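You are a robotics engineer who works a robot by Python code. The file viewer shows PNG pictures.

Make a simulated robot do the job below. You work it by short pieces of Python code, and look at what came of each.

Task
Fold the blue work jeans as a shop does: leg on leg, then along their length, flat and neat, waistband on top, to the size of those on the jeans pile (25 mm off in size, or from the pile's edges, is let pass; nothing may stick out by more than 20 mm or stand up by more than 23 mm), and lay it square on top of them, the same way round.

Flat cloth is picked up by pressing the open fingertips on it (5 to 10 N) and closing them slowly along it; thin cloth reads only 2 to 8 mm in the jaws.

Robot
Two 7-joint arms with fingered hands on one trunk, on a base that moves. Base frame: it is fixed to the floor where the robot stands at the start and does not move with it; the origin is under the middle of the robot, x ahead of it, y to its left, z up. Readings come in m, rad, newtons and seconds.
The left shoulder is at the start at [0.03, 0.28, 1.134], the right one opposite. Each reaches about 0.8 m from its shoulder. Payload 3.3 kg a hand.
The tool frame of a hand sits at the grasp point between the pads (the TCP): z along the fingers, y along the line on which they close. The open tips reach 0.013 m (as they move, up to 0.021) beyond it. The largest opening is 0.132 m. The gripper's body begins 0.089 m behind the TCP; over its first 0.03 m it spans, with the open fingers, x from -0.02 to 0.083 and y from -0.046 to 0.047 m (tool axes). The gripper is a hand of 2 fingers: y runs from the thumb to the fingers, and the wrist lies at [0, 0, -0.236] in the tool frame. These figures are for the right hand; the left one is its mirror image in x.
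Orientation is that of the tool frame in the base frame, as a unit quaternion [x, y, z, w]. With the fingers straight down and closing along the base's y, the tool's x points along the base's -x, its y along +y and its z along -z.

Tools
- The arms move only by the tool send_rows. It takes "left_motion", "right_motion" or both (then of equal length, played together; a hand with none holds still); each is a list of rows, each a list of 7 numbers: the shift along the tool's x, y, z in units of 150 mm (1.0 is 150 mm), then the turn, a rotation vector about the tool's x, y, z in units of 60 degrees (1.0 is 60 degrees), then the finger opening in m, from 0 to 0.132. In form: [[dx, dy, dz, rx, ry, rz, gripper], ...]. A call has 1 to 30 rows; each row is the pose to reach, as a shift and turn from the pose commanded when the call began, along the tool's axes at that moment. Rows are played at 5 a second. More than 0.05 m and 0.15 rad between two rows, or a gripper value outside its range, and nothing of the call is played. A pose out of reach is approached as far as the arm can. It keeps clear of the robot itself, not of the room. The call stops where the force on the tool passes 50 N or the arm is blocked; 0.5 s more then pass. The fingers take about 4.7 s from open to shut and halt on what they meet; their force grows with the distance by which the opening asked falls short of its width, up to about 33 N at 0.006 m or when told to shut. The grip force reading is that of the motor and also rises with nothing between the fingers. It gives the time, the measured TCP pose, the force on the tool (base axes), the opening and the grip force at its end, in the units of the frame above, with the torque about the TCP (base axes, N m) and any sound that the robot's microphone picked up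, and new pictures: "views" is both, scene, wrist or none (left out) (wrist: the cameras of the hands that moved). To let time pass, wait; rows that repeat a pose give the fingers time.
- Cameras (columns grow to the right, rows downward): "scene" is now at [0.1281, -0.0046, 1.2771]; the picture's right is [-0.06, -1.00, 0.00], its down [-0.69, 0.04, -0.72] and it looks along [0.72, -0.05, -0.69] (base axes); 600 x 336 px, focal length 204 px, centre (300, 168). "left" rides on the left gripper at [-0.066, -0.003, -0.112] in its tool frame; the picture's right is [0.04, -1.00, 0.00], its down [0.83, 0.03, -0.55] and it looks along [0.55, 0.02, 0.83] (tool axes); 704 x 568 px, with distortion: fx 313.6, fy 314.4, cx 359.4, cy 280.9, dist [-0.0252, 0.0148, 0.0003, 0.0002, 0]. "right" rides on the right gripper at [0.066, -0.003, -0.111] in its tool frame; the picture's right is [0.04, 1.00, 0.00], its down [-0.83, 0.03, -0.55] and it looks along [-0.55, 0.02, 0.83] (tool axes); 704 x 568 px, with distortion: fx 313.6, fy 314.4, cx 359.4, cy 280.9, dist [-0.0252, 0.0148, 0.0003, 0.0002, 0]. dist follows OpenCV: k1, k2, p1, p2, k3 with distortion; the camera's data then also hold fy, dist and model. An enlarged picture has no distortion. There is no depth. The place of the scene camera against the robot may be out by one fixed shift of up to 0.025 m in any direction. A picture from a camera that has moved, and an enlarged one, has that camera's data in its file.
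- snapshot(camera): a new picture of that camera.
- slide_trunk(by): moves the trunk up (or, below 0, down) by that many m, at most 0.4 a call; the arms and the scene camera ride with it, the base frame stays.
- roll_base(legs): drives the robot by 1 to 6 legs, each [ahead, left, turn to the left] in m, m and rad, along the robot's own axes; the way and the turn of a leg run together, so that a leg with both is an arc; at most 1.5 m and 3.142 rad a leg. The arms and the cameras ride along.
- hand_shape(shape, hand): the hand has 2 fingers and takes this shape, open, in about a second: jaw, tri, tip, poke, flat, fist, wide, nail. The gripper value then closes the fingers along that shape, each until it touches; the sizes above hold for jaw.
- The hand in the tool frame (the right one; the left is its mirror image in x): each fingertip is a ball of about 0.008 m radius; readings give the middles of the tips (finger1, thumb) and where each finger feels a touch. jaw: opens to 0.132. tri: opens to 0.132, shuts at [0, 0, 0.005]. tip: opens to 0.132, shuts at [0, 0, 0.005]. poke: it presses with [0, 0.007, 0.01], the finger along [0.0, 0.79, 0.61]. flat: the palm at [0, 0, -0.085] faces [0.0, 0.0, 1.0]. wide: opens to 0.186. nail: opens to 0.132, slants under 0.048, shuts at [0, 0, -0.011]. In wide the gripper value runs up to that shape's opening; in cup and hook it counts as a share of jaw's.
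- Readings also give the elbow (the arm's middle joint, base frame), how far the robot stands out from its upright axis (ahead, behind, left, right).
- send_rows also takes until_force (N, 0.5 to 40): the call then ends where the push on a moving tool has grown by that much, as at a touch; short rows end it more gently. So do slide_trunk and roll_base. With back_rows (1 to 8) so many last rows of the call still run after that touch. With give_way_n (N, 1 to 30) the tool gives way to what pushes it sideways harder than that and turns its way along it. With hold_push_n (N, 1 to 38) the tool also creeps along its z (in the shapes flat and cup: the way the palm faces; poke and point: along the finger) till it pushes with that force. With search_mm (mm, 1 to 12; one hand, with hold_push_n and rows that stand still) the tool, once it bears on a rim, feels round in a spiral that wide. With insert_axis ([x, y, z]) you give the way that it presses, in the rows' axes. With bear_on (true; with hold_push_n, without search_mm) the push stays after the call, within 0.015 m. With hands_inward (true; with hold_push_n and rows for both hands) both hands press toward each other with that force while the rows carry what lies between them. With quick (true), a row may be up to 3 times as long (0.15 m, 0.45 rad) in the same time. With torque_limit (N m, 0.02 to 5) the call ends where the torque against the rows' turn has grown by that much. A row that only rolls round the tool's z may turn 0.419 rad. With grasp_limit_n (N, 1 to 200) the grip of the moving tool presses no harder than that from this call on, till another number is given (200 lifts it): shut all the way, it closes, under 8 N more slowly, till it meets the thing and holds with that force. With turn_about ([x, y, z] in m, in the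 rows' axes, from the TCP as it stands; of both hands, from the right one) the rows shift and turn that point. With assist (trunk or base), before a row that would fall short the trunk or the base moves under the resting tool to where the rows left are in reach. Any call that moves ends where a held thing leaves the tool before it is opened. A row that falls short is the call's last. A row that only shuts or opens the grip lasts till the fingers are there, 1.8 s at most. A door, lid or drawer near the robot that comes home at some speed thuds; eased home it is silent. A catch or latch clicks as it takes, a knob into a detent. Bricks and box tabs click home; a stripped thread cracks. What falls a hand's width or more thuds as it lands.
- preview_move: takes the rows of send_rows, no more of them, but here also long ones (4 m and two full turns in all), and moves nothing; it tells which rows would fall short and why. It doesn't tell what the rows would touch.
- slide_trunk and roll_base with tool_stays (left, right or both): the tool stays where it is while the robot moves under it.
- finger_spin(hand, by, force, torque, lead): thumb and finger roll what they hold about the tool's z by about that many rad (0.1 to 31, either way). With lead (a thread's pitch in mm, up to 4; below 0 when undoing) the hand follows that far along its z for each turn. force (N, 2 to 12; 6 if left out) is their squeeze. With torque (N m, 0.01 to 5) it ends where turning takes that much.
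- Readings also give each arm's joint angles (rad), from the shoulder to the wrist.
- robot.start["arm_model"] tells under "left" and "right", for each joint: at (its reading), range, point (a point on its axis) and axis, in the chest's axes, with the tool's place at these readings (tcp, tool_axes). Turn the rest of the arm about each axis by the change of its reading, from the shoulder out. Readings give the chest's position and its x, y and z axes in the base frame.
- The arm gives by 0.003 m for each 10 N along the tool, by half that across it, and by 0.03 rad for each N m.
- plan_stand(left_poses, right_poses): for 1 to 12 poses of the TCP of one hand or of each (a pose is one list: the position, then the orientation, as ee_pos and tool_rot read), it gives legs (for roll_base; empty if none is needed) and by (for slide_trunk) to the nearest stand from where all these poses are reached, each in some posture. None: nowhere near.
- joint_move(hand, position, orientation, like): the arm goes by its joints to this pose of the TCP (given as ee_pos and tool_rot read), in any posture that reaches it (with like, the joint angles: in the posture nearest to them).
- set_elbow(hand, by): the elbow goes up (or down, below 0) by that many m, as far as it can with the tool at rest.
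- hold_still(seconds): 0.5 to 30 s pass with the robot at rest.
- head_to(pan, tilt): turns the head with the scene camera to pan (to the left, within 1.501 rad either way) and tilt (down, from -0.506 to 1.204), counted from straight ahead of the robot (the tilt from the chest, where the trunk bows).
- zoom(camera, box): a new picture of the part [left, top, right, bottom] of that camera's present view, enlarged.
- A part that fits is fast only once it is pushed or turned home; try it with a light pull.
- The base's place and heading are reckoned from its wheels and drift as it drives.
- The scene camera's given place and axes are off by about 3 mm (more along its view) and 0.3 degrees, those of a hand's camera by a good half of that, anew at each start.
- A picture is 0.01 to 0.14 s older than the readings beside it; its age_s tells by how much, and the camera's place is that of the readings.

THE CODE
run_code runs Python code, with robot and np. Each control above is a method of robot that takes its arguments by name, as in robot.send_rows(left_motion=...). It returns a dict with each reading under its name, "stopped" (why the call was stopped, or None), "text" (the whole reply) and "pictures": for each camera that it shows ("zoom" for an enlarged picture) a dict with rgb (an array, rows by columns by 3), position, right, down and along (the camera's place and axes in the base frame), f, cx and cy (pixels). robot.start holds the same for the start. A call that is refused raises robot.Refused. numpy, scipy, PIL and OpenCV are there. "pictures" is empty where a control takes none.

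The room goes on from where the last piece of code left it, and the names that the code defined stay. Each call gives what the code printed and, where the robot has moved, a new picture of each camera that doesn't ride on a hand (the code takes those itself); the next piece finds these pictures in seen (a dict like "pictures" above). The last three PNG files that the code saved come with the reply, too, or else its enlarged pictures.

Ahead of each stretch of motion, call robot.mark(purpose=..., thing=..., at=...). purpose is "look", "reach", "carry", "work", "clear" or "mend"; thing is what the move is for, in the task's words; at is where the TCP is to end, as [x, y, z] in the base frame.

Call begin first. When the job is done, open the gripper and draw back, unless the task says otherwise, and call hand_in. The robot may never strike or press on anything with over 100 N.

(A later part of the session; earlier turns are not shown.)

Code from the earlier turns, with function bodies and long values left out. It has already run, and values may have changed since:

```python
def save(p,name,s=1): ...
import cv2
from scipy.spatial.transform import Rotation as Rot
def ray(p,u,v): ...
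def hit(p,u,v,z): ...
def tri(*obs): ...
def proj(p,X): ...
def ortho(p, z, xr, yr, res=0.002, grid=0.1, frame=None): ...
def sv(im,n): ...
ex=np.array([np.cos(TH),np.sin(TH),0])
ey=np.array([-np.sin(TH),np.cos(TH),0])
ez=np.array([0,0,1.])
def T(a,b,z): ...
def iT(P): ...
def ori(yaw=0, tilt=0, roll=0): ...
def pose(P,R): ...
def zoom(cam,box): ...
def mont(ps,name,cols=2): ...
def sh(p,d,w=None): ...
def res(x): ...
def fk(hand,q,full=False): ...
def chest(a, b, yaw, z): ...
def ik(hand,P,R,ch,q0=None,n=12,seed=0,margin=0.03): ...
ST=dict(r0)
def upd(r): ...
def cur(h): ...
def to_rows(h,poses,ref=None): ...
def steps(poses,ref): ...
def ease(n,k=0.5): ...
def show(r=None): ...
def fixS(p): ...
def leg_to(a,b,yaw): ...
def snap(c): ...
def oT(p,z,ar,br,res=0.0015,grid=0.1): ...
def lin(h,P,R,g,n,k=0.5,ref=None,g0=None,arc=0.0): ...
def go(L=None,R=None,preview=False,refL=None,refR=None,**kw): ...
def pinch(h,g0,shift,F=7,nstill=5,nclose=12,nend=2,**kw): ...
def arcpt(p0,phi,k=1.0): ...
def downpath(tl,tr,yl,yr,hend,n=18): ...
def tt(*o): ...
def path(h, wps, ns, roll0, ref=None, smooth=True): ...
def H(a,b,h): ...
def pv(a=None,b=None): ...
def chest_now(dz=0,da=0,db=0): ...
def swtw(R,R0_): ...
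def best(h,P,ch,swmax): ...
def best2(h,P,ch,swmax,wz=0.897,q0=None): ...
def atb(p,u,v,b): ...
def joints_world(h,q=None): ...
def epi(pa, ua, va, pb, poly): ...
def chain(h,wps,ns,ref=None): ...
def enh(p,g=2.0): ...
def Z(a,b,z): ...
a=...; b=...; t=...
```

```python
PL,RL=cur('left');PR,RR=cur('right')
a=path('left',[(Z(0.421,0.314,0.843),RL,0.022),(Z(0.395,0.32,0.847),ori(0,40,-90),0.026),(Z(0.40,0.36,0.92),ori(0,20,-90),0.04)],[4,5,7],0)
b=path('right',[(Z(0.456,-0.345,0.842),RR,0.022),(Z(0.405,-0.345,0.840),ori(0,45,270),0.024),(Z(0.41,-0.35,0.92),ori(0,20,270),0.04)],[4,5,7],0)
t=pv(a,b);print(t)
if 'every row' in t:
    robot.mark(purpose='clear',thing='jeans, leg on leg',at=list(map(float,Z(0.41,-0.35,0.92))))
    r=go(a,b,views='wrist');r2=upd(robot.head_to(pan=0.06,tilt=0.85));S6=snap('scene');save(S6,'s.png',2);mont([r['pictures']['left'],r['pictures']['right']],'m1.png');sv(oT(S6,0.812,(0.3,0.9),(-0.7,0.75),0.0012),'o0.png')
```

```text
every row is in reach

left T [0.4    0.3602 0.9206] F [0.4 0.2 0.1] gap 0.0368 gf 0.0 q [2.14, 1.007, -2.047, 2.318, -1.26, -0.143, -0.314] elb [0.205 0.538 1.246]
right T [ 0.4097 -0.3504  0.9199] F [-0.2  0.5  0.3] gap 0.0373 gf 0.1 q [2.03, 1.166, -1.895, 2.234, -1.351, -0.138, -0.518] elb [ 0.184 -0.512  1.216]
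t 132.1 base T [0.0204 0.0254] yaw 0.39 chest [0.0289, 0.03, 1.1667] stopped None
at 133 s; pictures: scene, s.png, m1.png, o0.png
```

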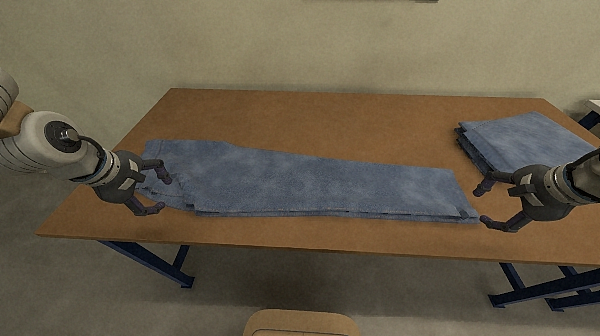

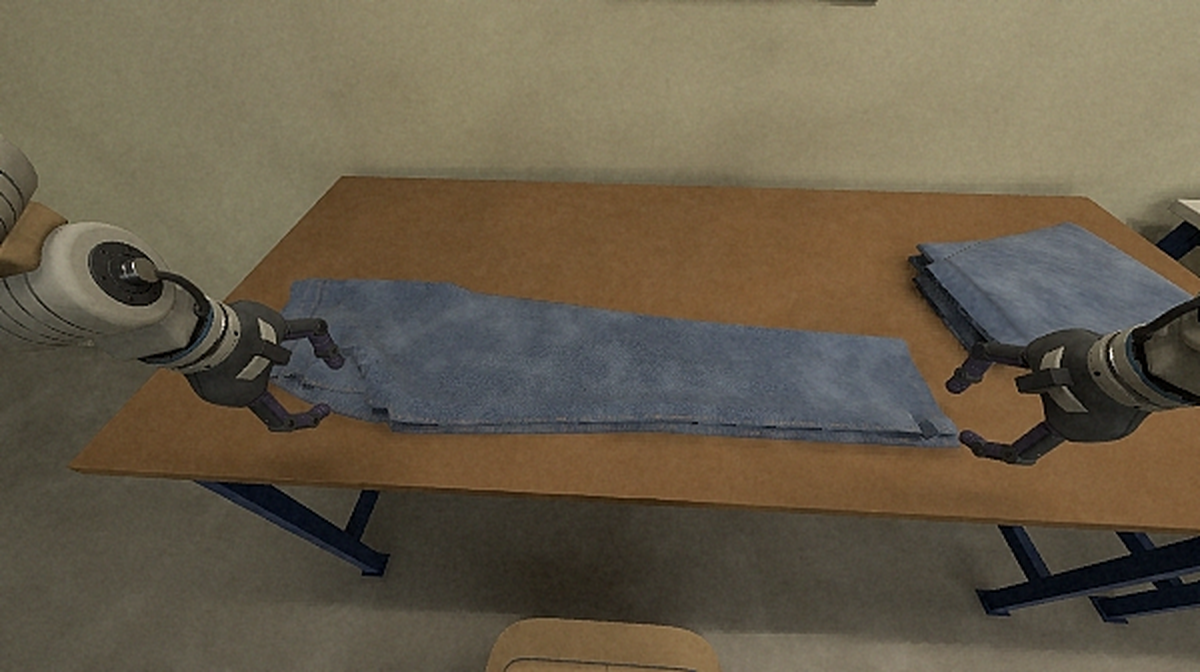

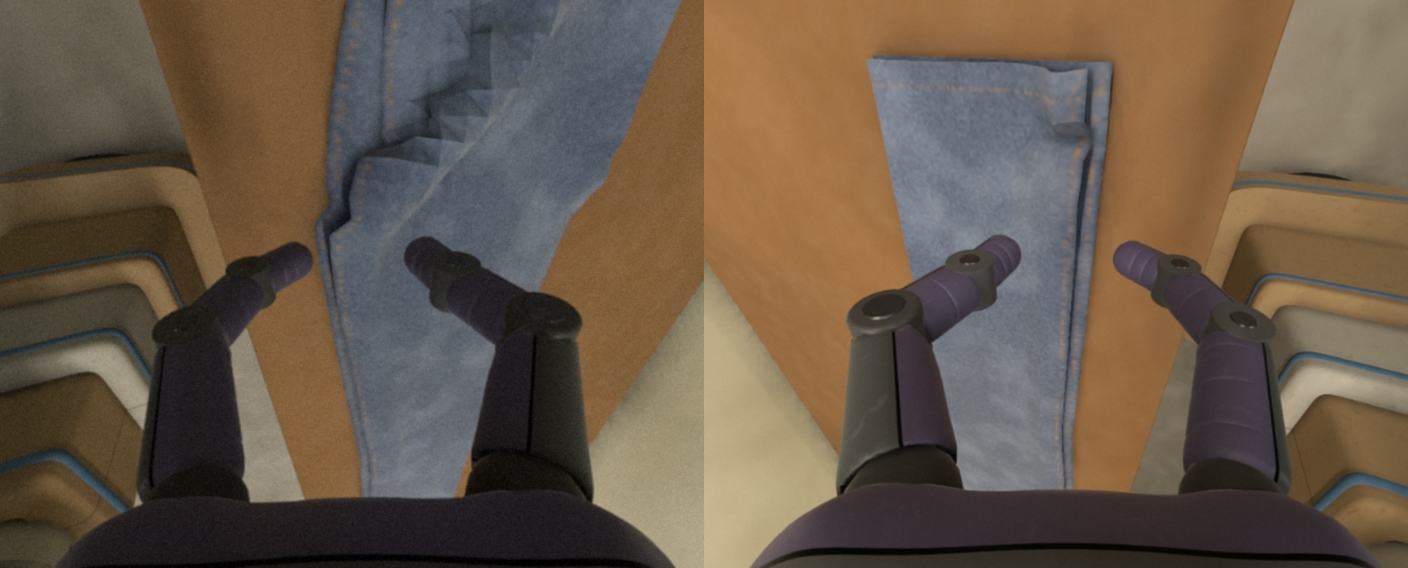

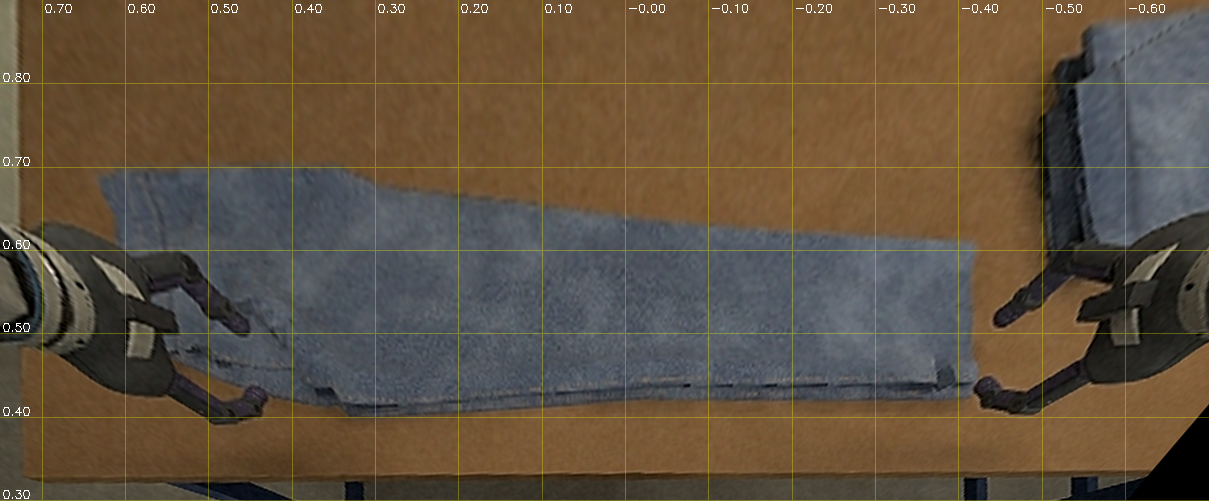

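```python
L10=snap('left');R10=snap('right')
Za=fixS(zoom('scene',[130,130,260,225]));Zb=fixS(zoom('scene',[400,155,510,235]));Zc=zoom('left',[290,0,620,266]);Zd=zoom('right',[150,30,430,256])
mont([Za,Zb,Zc,Zd],'m1.png')
print([iT(hit(Zd,u,v,z)).round(3) for u,v,z in ((36,70,0.808),(650,80,0.805),(585,100,0.815))])
```

```text
[array([ 0.61 , -0.419,  0.808]), array([ 0.425, -0.423,  0.805]), array([ 0.437, -0.418,  0.815])]
at 133 s; pictures: m1.png
```

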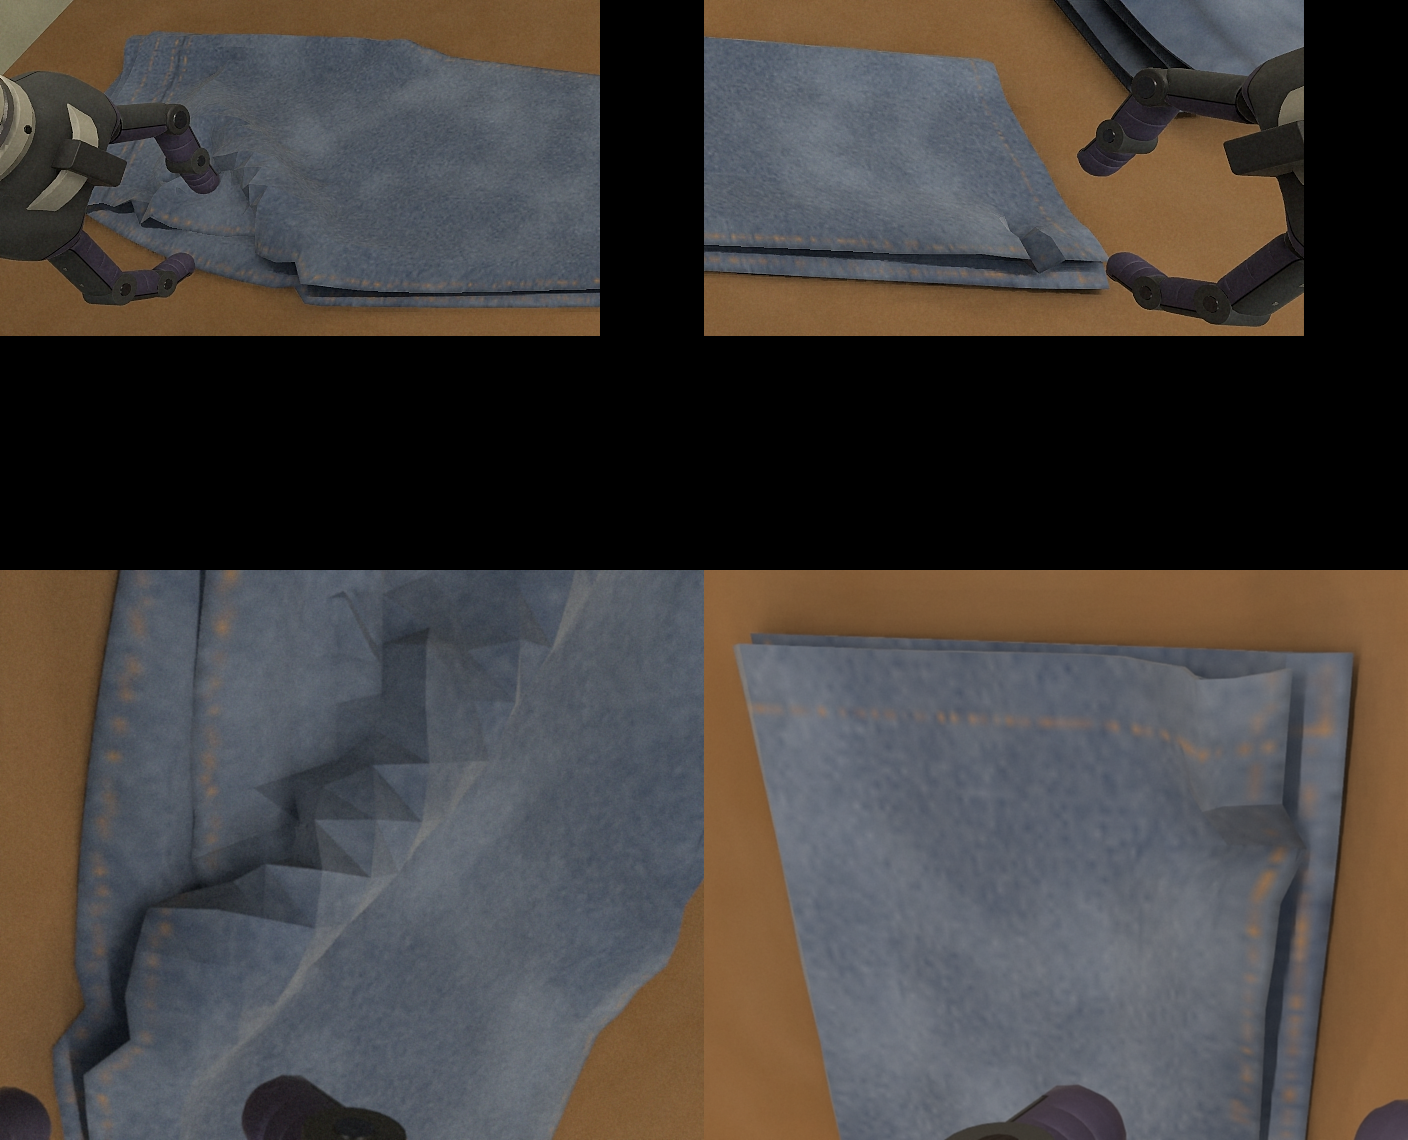

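```python
Zb6=fixS(zoom('scene',[415,160,495,232]))
save(Zb6,'m1.png',2)
tt((Zb,403,289),(Zd,650,84));tt((Zb,291,62),(Zd,33,75));tt((Zb,399,261),(Zd,586,99))
tt((Za,255,235),(Zc,148,339));tt((Za,299,262),(Zc,128,471));tt((Za,308,303),(Zc,53,478));tt((Za,252,153),(Zc,428,59))
```

```text
[ 0.4268 -0.4215  0.8014] [0.0014 0.0014]
[ 0.6033 -0.4178  0.8165] [0.0008 0.0008]
[ 0.4392 -0.4177  0.8134] [0.0017 0.0017]
[0.4393 0.3801 0.8331] [0.0054 0.0054]
[0.4268 0.3397 0.8277] [0.0001 0.0001]
[0.4053 0.3326 0.805 ] [0.0004 0.0004]
[0.5537 0.4496 0.7943] [0.0027 0.0027]
at 133 s; pictures: m1.png
```

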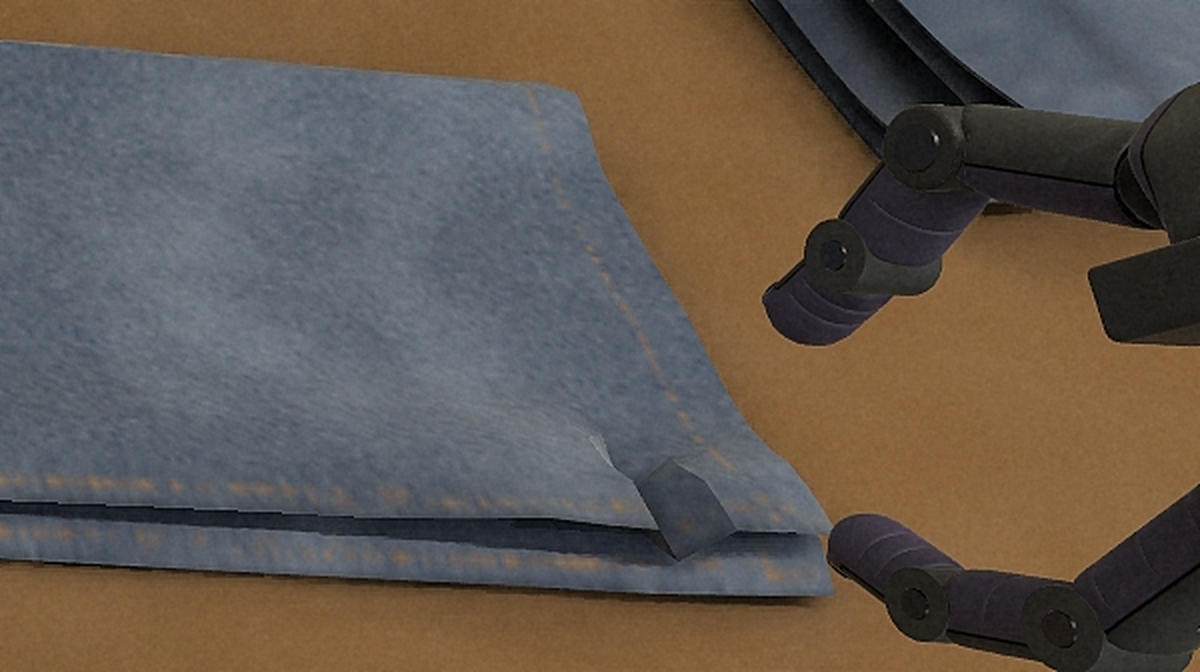

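```python
def lean(deg,R): return Rot.from_rotvec(ex*np.radians(deg))*R
robot.mark(purpose='reach',thing='hems of the blue work jeans',at=list(map(float,Z(0.52,-0.415,0.82))))
r=upd(robot.roll_base(legs=[leg_to(0.11,0.025,0)]));show()
OH=lean(20,ori(0,12,180))
b=lin('right',Z(0.52,-0.425,0.86),OH,0.045,14,arc=0.01)
full=b+lin('right',Z(0.52,-0.415,0.82),OH,0.045,3,ref=b[-1][:2])
print(steps(b,cur('right')),pv(None,full))
```

```text
left T [0.4897 0.356  0.9201] F [ 0.2 -0.2 -0.1] gap 0.0368 gf 0.1 q [2.14, 1.007, -2.047, 2.32, -1.26, -0.147, -0.311] elb [0.297 0.536 1.246]
right T [ 0.4947 -0.3545  0.9192] F [0.  0.6 0.5] gap 0.0375 gf 0.1 q [2.03, 1.164, -1.895, 2.232, -1.349, -0.138, -0.52] elb [ 0.267 -0.515  1.216]
t 134.8 base T [0.1097 0.0242] yaw -0.41 chest [0.1151, 0.0453, 1.1667] stopped None
(np.float64(0.00907967958085946), 0.1382871387952556) every row is in reach
at 135 s; pictures: scene
```

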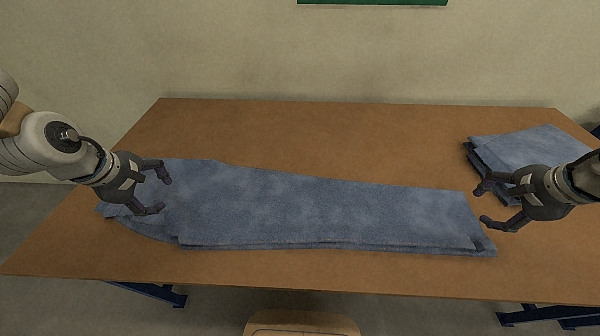

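```python
r=go(None,b,views='wrist');R11=r['pictures']['right'];S7=snap('scene')
mont([R11,oT(R11,0.808,(0.38,0.68),(-0.56,-0.25),0.00055,0.02)],'m1.png');sv(oT(S7,0.812,(0.3,0.9),(-0.7,0.75),0.0012),'o0.png');print(ST['right_fingertips'])
```

```text
left T [0.4891 0.3556 0.9205] F [-0.1 -0.3 -0.3] gap 0.0368 gf 0.1 q [2.14, 1.007, -2.047, 2.321, -1.262, -0.147, -0.311] elb [0.297 0.536 1.246]
right T [ 0.5203 -0.4245  0.8607] F [0.1 0.9 0.6] gap 0.0421 gf 0.0 q [1.885, 1.257, -2.051, 1.55, -1.04, 0.353, -2.747] elb [ 0.25  -0.527  1.186]
t 138.7 base T [0.1094 0.0241] yaw -0.41 chest [0.1147, 0.0447, 1.1665] stopped None
[[0.0006, 0.0302, 0.0063], [-0.0006, -0.0307, 0.0055]]
at 139 s; pictures: scene, m1.png, o0.png
```

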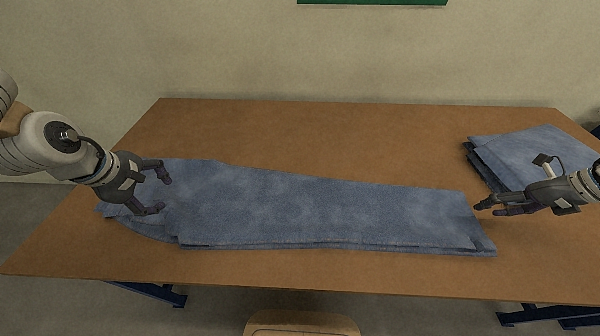

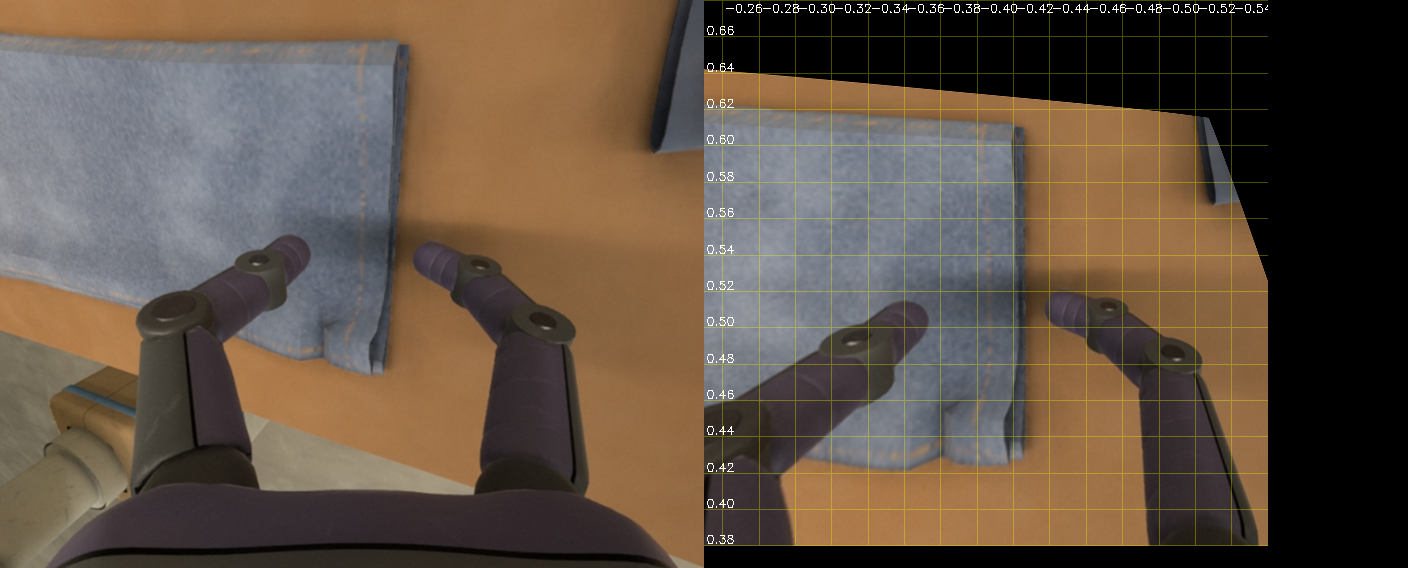

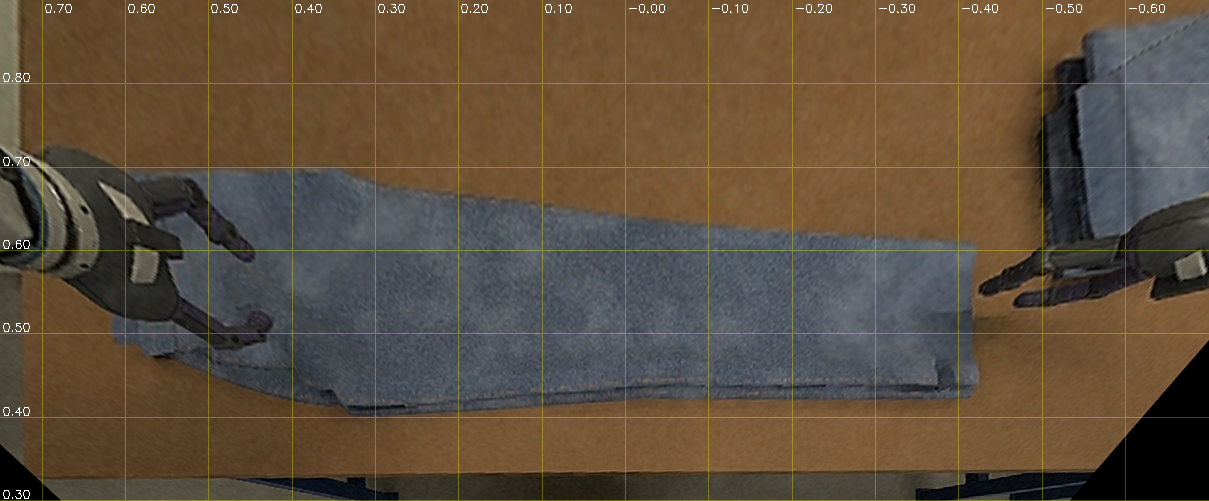

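```python
r=go(None,path('right',[(Z(0.517,-0.414,0.832),OH,0.042),(Z(0.517,-0.414,0.815),OH,0.042)],[4,5],0),until_force=3)
def tips(h):
    P,R=cur(h);return np.array([iT(P+R.apply(t)) for t in ST[h+'_fingertips']]).round(4)
print(tips('right'))
P,R=cur('right');ax=R.inv().apply(-ez)
r=go(None,[(P+ey*0.03*s,R,0.042) for s in np.arange(1,8)/7],hold_push_n=3,insert_axis=list(map(float,ax)),views='wrist');print(tips('right'))
Q1=zoom('right',[240,140,500,350]);Zs=fixS(zoom('scene',[430,180,530,250]));mont([r['pictures']['right'],Q1,enh(Zs,1.4)],'m1.png')
```

```text
left T [0.4891 0.3556 0.9205] F [ 0.2 -0.2 -0.2] gap 0.0368 gf 0.1 q [2.14, 1.007, -2.047, 2.321, -1.262, -0.147, -0.311] elb [0.297 0.536 1.246]
right T [ 0.5174 -0.4137  0.8246] F [0.  0.9 0.4] gap 0.0414 gf 0.0 q [1.77, 1.248, -2.056, 1.573, -0.911, 0.305, -2.731] elb [ 0.253 -0.525  1.173]
t 141.1 base T [0.1094 0.0241] yaw -0.41 chest [0.1147, 0.0447, 1.1665] stopped stopped in row 7 (right hand): the force on the tool changed by as much as was asked; the commanded pose now lies on the row's line, as far along as the tool got
[[ 0.5194 -0.4394  0.8097]
 [ 0.5186 -0.3842  0.8305]]
left T [0.4891 0.3556 0.9205] F [ 0.2  0.  -0.4] gap 0.0368 gf 0.1 q [2.14, 1.007, -2.047, 2.32, -1.26, -0.147, -0.311] elb [0.297 0.536 1.246]
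right T [ 0.5173 -0.3846  0.8246] F [ 0.6 -0.5  3.5] gap 0.0416 gf 0.0 q [1.754, 1.229, -2.03, 1.672, -0.901, 0.229, -2.634] elb [ 0.259 -0.523  1.173]
t 142.9 base T [0.1094 0.0241] yaw -0.41 chest [0.1145, 0.0447, 1.1665] stopped None
[[ 0.5189 -0.4112  0.8103]
 [ 0.5185 -0.355   0.8303]]
at 143 s; pictures: scene, m1.png
```

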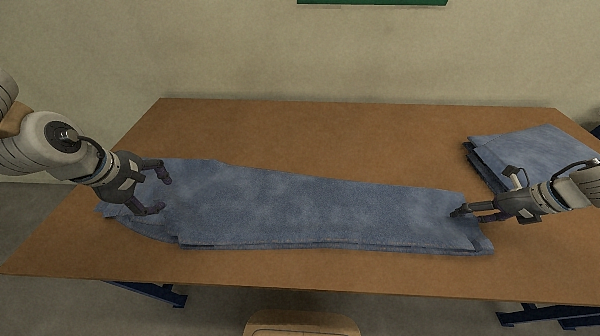

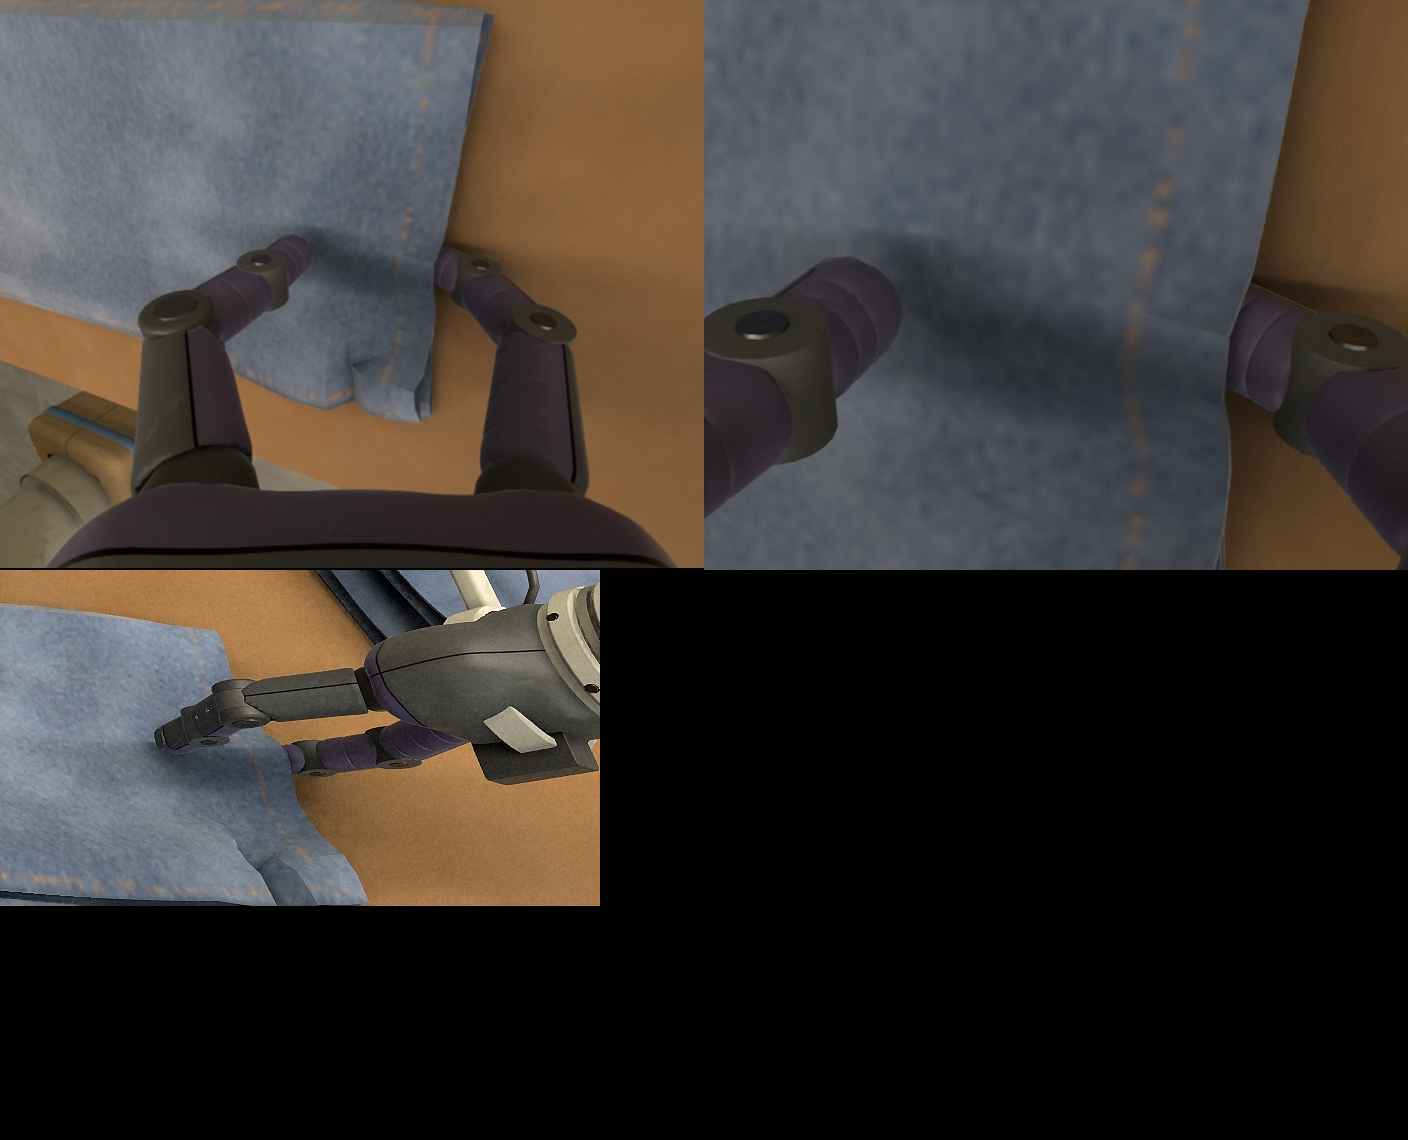

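```python
R12=snap('right');Q2=zoom('right',[380,0,540,260]);Q3=zoom('right',[370,240,510,430])
mont([oT(R12,0.805,(0.41,0.63),(-0.48,-0.32),0.0004,0.01),enh(Q2,1.6),enh(Q3,1.6)],'m1.png',3)
```

```text
at 143 s; pictures: none, as the robot has not moved
```

View /workdir/runs/start0/m1.png

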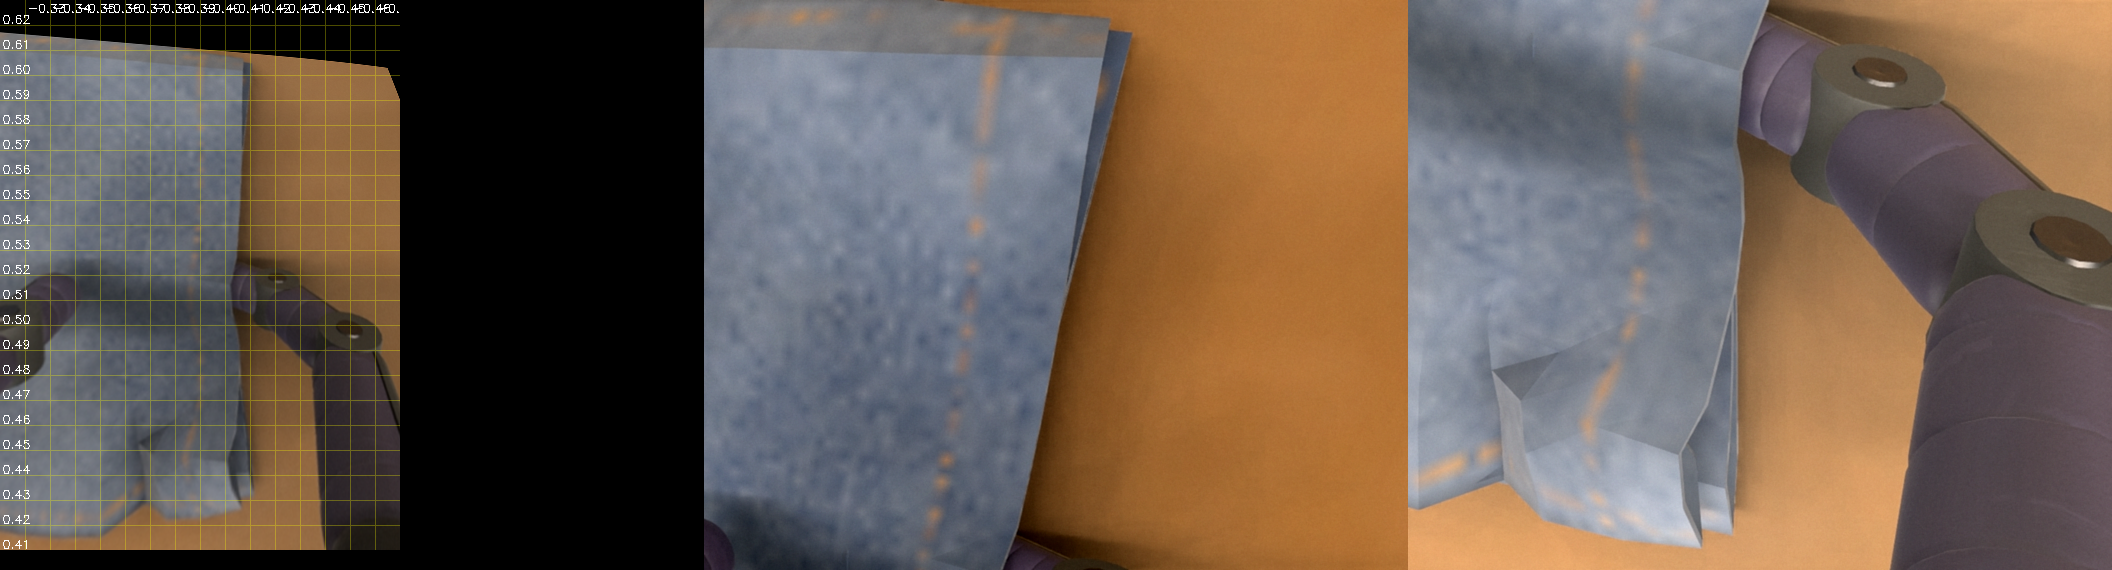

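```python
P,R=cur('right');tipO=P+R.apply(ST['right_fingertips'][0]);off=np.array(ST['right_fingertips'][0])
ps=[]
for s in np.arange(1,5)/4:
    Rn=lean(20-14*s,ori(0,12,180));ps.append((tipO-Rn.apply(off),Rn,0.042))
ps+=[ps[-1]]*2
Pe,Re,_=ps[-1]
ps+=[(Pe,Re,0.042*(1-s)) for s in np.arange(1,12)/11]+[(Pe,Re,0)]*2
robot.mark(purpose='work',thing='pinch both hems of the jeans',at=list(map(float,Pe)))
r=go(None,ps,hold_push_n=8,insert_axis=list(map(float,R.inv().apply(-ez))),views='wrist');print(tips('right'))
Q1=zoom('right',[240,140,500,350]);Zs=fixS(zoom('scene',[410,170,530,260]));mont([r['pictures']['right'],Q1,enh(Zs,1.4)],'m1.png')
```

```text
left T [0.489  0.3567 0.9203] F [ 0.3  0.  -0.3] gap 0.0368 gf 0.0 q [2.14, 1.007, -2.047, 2.321, -1.26, -0.145, -0.311] elb [0.297 0.536 1.246]
right T [ 0.5184 -0.38    0.8146] F [0.  3.4 7.8] gap 0.0152 gf 32.7 q [1.768, 1.114, -2.039, 1.784, -1.009, -0.033, -2.484] elb [ 0.288 -0.508  1.179]
t 149.2 base T [0.1094 0.0241] yaw -0.41 chest [0.1142, 0.0459, 1.1666] stopped None
[[ 0.519  -0.3856  0.8125]
 [ 0.5188 -0.3671  0.8145]]
at 149 s; pictures: scene, m1.png
```

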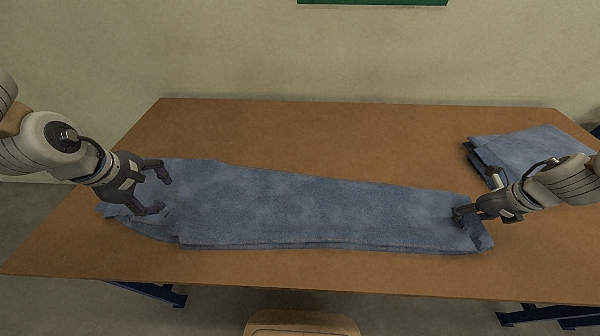

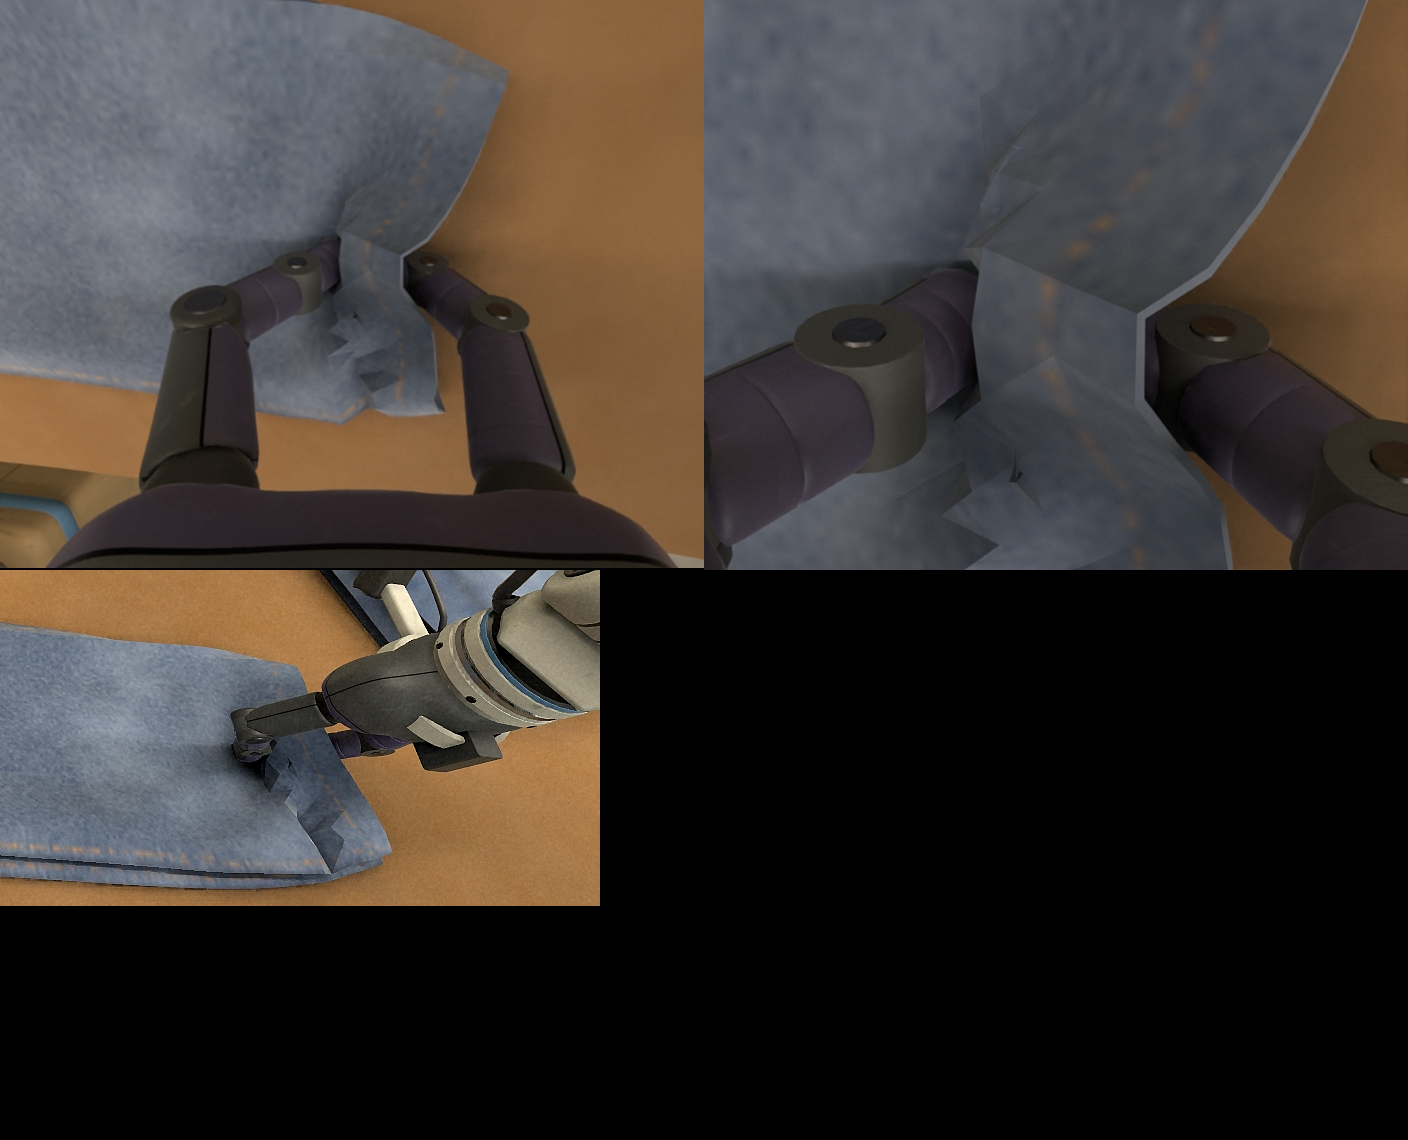

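```python
robot.mark(purpose='work',thing='fold the hem third of the jeans over',at=list(map(float,Z(0.519,0.15,0.85))))
b=path('right',[(Z(0.519,-0.36,0.87),lean(4,ori(0,12,180)),0),(Z(0.519,-0.235,1.0),lean(-8,ori(0,12,180)),0)],[4,8],0)
t=pv(None,b);print(t)
if 'every row' in t:
    r=go(None,b,views='wrist');S7=snap('scene');Zs=fixS(zoom('scene',[330,90,530,270]));mont([r['pictures']['right'],enh(Zs,1.3)],'m1.png')
```

```text
every row is in reach

left T [0.489  0.3568 0.9202] F [ 0.3 -0.3  0. ] gap 0.0368 gf 0.1 q [2.143, 1.009, -2.046, 2.323, -1.262, -0.145, -0.309] elb [0.297 0.536 1.246]
right T [ 0.518  -0.2369  0.9961] F [-0.2  0.3 -1.2] gap 0.0108 gf 33.7 q [2.368, 0.456, -2.121, 1.991, -1.257, 0.318, -1.738] elb [ 0.343 -0.364  1.344]
t 152.8 base T [0.1094 0.0241] yaw -0.41 chest [0.1148, 0.0461, 1.166] stopped None
at 154 s; pictures: scene, m1.png
```

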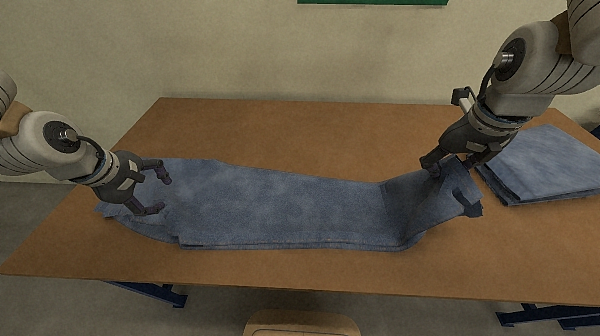

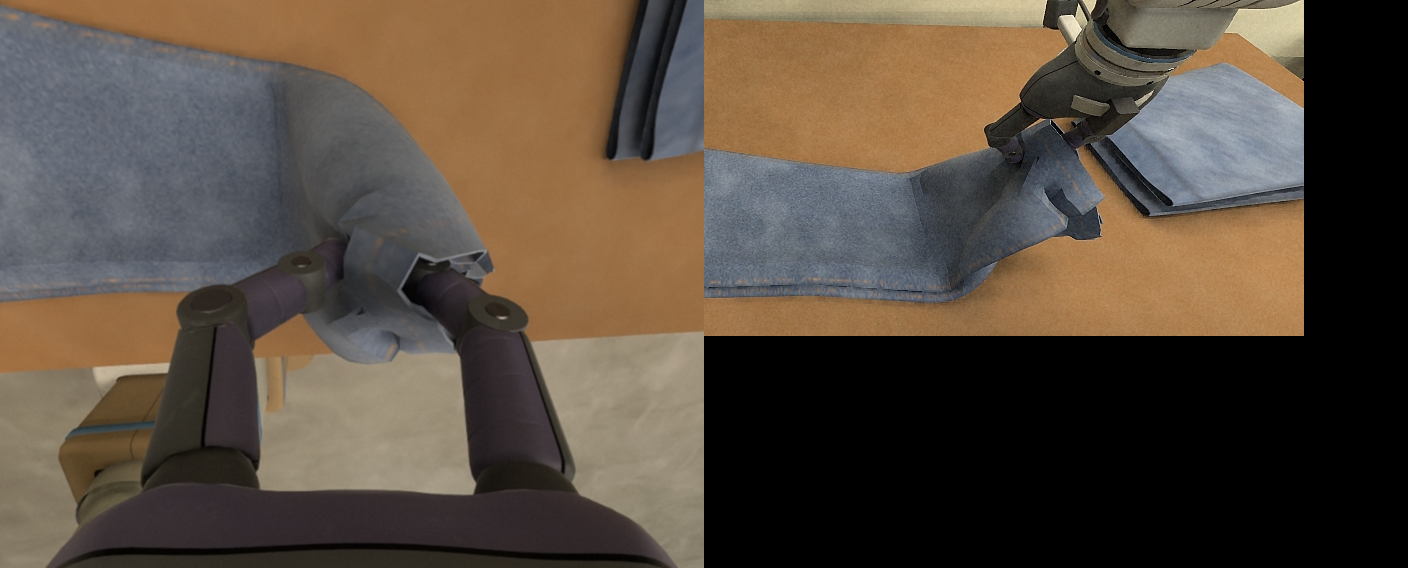

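```python
r=upd(robot.roll_base(legs=[leg_to(0.11,0.275,0)]));show()
P,R=cur('right');p=iT(P)
for ln in (-50,-45,-38,-30):
    b=path('right',[(Z(0.519,0.075,0.955),lean(ln*0.7,ori(0,12,180)),0),(Z(0.519,0.115,0.905),lean(ln,ori(0,12,180)),0)],[6,6],0)
    full=b+lin('right',Z(0.519,0.145,0.855),lean(ln,ori(0,12,180)),0,4,ref=b[-1][:2])
    t=pv(None,full);print(ln,t[:250])
    if 'every row' in t:
        LN=ln;r=go(None,b,views='wrist');S7=snap('scene');save(S7,'s.png',2);Zs=fixS(zoom('scene',[250,120,470,270]));mont([r['pictures']['right'],enh(Zs,1.3)],'m1.png');break
```

```text
left T [0.4874 0.6033 0.9199] F [ 0.  -0.1 -0.6] gap 0.0368 gf 0.0 q [2.143, 1.009, -2.047, 2.323, -1.262, -0.145, -0.309] elb [0.294 0.781 1.246]
right T [0.5172 0.0098 0.9964] F [-0.3  0.1 -1.3] gap 0.0108 gf 32.7 q [2.368, 0.449, -2.121, 1.99, -1.258, 0.319, -1.737] elb [ 0.343 -0.117  1.344]
t 155.7 base T [0.104  0.2697] yaw 0.22 chest [0.0672, 0.2875, 1.166] stopped None
-50 right hand would fall short: row 6, 7, 8, 9, 10, 11, 12, 13, 14, 15, 16 (row 6: the arm would meet the robot's body; short by 0.006 m and 0.035 rad; no clear posture reaches the last pose from here; it does with the base 0.0 m ahead and 0.1 to the le
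-45 right hand would fall short: row 7, 8, 9, 10, 11, 12, 13, 14, 15, 16 (row 7: the arm would meet the robot's body; short by 0.007 m and 0.017 rad; no clear posture reaches the last pose from here; it does with the base 0.0 m ahead and 0.1 to the left 
-38 right hand would fall short: row 8, 9, 10, 11, 12, 13, 14, 15, 16 (row 8: the arm would meet the robot's body; short by 0.006 m and 0.017 rad; no clear posture reaches the last pose from here; it does with the base 0.0 m ahead and 0.1 to the left; it
-30 right hand would fall short: row 11, 12, 13, 14, 15, 16 (row 11: the arm would meet the robot's body; short by 0.007 m and 0.017 rad; the last pose is in reach with the trunk moved by 0.1 m; with assist the robot looks for a place from which the rows
at 157 s; pictures: scene
```

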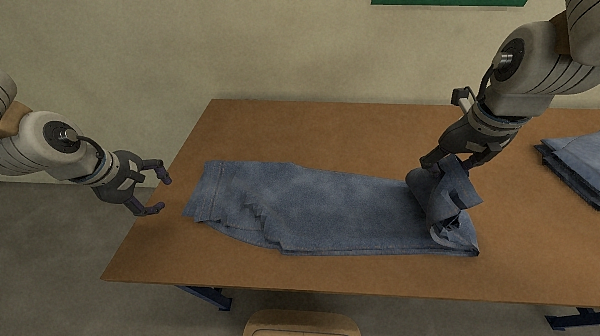

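```python
R13=snap('right');Zs=fixS(zoom('scene',[370,130,530,270]));mont([R13,cv2.resize(enh(Zs,1.3),None,fx=1.6,fy=1.6)],'m1.png')
for sft in (0.06,0.10):
  for ln,tl in ((-50,12),(-50,5),(-45,5),(-55,5)):
    b=path('right',[(Z(0.519,0.04,0.97),lean(-20,ori(0,12,180)),0),(Z(0.519,0.115-sft,0.905),lean(ln,ori(0,tl,180)),0),(Z(0.519,0.145-sft,0.855),lean(ln,ori(0,tl,180)),0)],[3,9,4],0)
    print(sft,ln,tl,pv(None,b)[:200].strip())
```

```text
0.06 -50 12 right hand would fall short: row 9, 10, 11, 12, 13, 14, 15, 16 (row 9: the arm would meet the robot's body; short by 0.003 m and 0.035 rad; the last pose is in reach with the trunk moved by 0.15 m; wi
0.06 -50 5 right hand would fall short: row 9, 10, 11, 12, 13, 14, 15, 16 (row 9: the arm would meet the robot's body; short by 0.008 m and 0.07 rad; no clear posture reaches the last pose from here; it does wit
0.06 -45 5 right hand would fall short: row 10, 11, 12, 13, 14, 15, 16 (row 10: the arm would meet the robot's body; short by 0.01 m and 0.07 rad; the last pose is in reach with the trunk moved by 0.15 m; with a
0.06 -55 5 right hand would fall short: row 8, 9, 10, 11, 12, 13, 14, 15, 16 (row 8: the arm would meet the robot's body; short by 0.004 m and 0.035 rad; no clear posture reaches the last pose from here; it does
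0.1 -50 12 right hand would fall short: row 10, 11, 12, 13, 14, 15, 16 (row 10: the arm would meet the robot's body; short by 0.004 m and 0.035 rad; the last pose is in reach with the trunk moved by 0.15 m; with
0.1 -50 5 right hand would fall short: row 10, 11, 12, 13, 14, 15, 16 (row 10: the arm would meet the robot's body; short by 0.005 m and 0.035 rad; the last pose is in reach with the trunk moved by 0.15 m; with
0.1 -45 5 right hand would fall short: row 11, 12, 13, 14, 15, 16 (row 11: the arm would meet the robot's body; short by 0.009 m and 0.052 rad; the last pose is in reach with the trunk moved by 0.15 m; with ass
0.1 -55 5 right hand would fall short: row 9, 10, 11, 12, 13, 14, 15, 16 (row 9: the arm would meet the robot's body; short by 0.004 m and 0.035 rad; no clear posture reaches the last pose from here; it does wi
at 157 s; pictures: scene, m1.png
```

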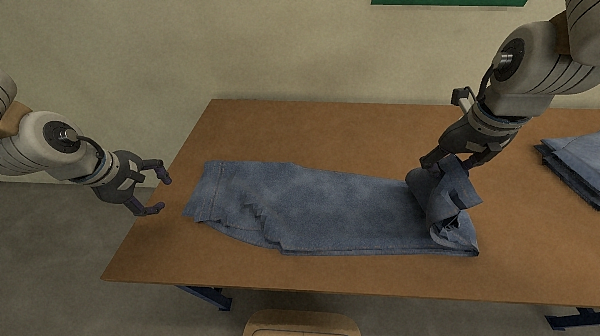

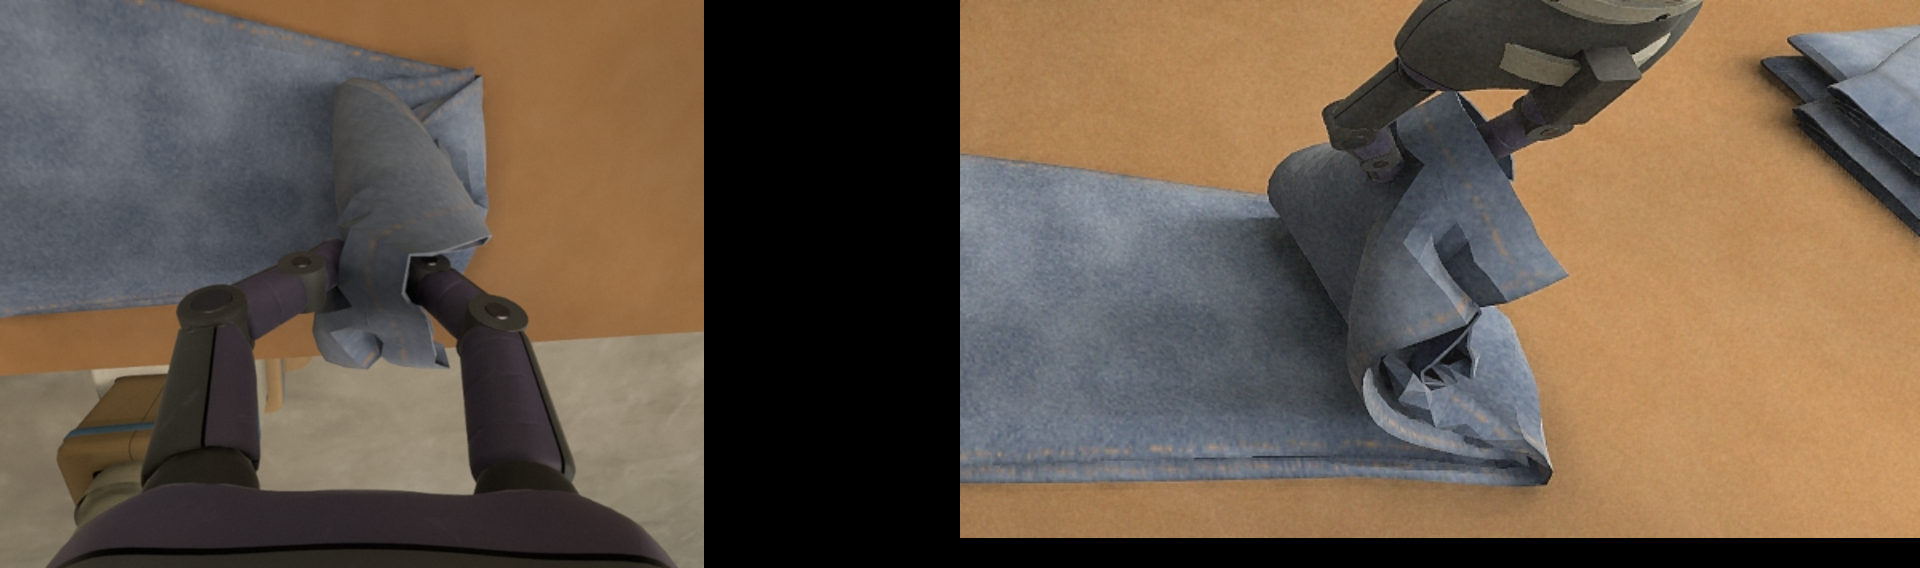

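```python
for ln,tl in ((-55,12),(-50,12)):
    b=path('right',[(Z(0.549,0.04-0.2,0.97),lean(-20,ori(0,12,180)),0),(Z(0.549,0.115-0.2,0.905),lean(ln,ori(0,tl,180)),0),(Z(0.549,0.145-0.2,0.855),lean(ln,ori(0,tl,180)),0)],[6,9,4],0)
    t=pv(None,b);print(ln,tl,t[:200].strip())
    if 'every row' in t: break
if 'every row' in t:
    r=upd(robot.roll_base(legs=[leg_to(0.075,0.47,0)],tool_stays='right'));show()
    b=path('right',[(Z(0.519,0.075,0.96),lean(ln*0.7,ori(0,12,180)),0),(Z(0.519,0.118,0.905),lean(ln,ori(0,12,180)),0)],[6,6],0)
    t=pv(None,b);print(t)
    if 'every row' in t:
        LN=ln;r=go(None,b,views='wrist');S7=snap('scene');save(S7,'s.png',2);Zs=fixS(zoom('scene',[370,130,590,280]));mont([r['pictures']['right'],cv2.resize(enh(Zs,1.3),None,fx=1.6,fy=1.6)],'m1.png')
```

```text
-55 12 right hand would fall short: row 14, 15, 16, 17, 18, 19 (row 14: joint 3, 5 at its end (1 is at the shoulder); short by 0.005 m and 0.035 rad; the last pose is in reach with the trunk moved by -0.1 m;
-50 12 every row is in reach
left T [0.4589 0.7982 0.9203] F [-0.2 -0.1 -0.2] gap 0.0368 gf 0.0 q [2.143, 1.007, -2.046, 2.323, -1.264, -0.143, -0.309] elb [0.266 0.977 1.245]
right T [0.5195 0.0063 0.9957] F [-0.5  0.1 -1.1] gap 0.0108 gf 32.6 q [2.456, 0.843, -2.409, 1.682, -1.297, 0.262, -2.468] elb [ 0.261 -0.021  1.308]
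t 161.6 base T [0.0804 0.4666] yaw 0.16 chest [0.0025, 0.4731, 1.1655] stopped None
every row is in reach

left T [0.4587 0.7993 0.9201] F [0.4 0.  0.1] gap 0.0368 gf 0.0 q [2.147, 1.007, -2.044, 2.327, -1.265, -0.14, -0.305] elb [0.266 0.977 1.245]
right T [0.5187 0.12   0.9049] F [-0.5 -1.2 -0.9] gap 0.0108 gf 33.0 q [2.007, -0.14, -2.574, 1.67, -1.391, 0.138, -1.679] elb [0.381 0.24  1.255]
t 164.8 base T [0.0804 0.4665] yaw 0.16 chest [0.0026, 0.4747, 1.1648] stopped None
at 165 s; pictures: scene, s.png, m1.png
```

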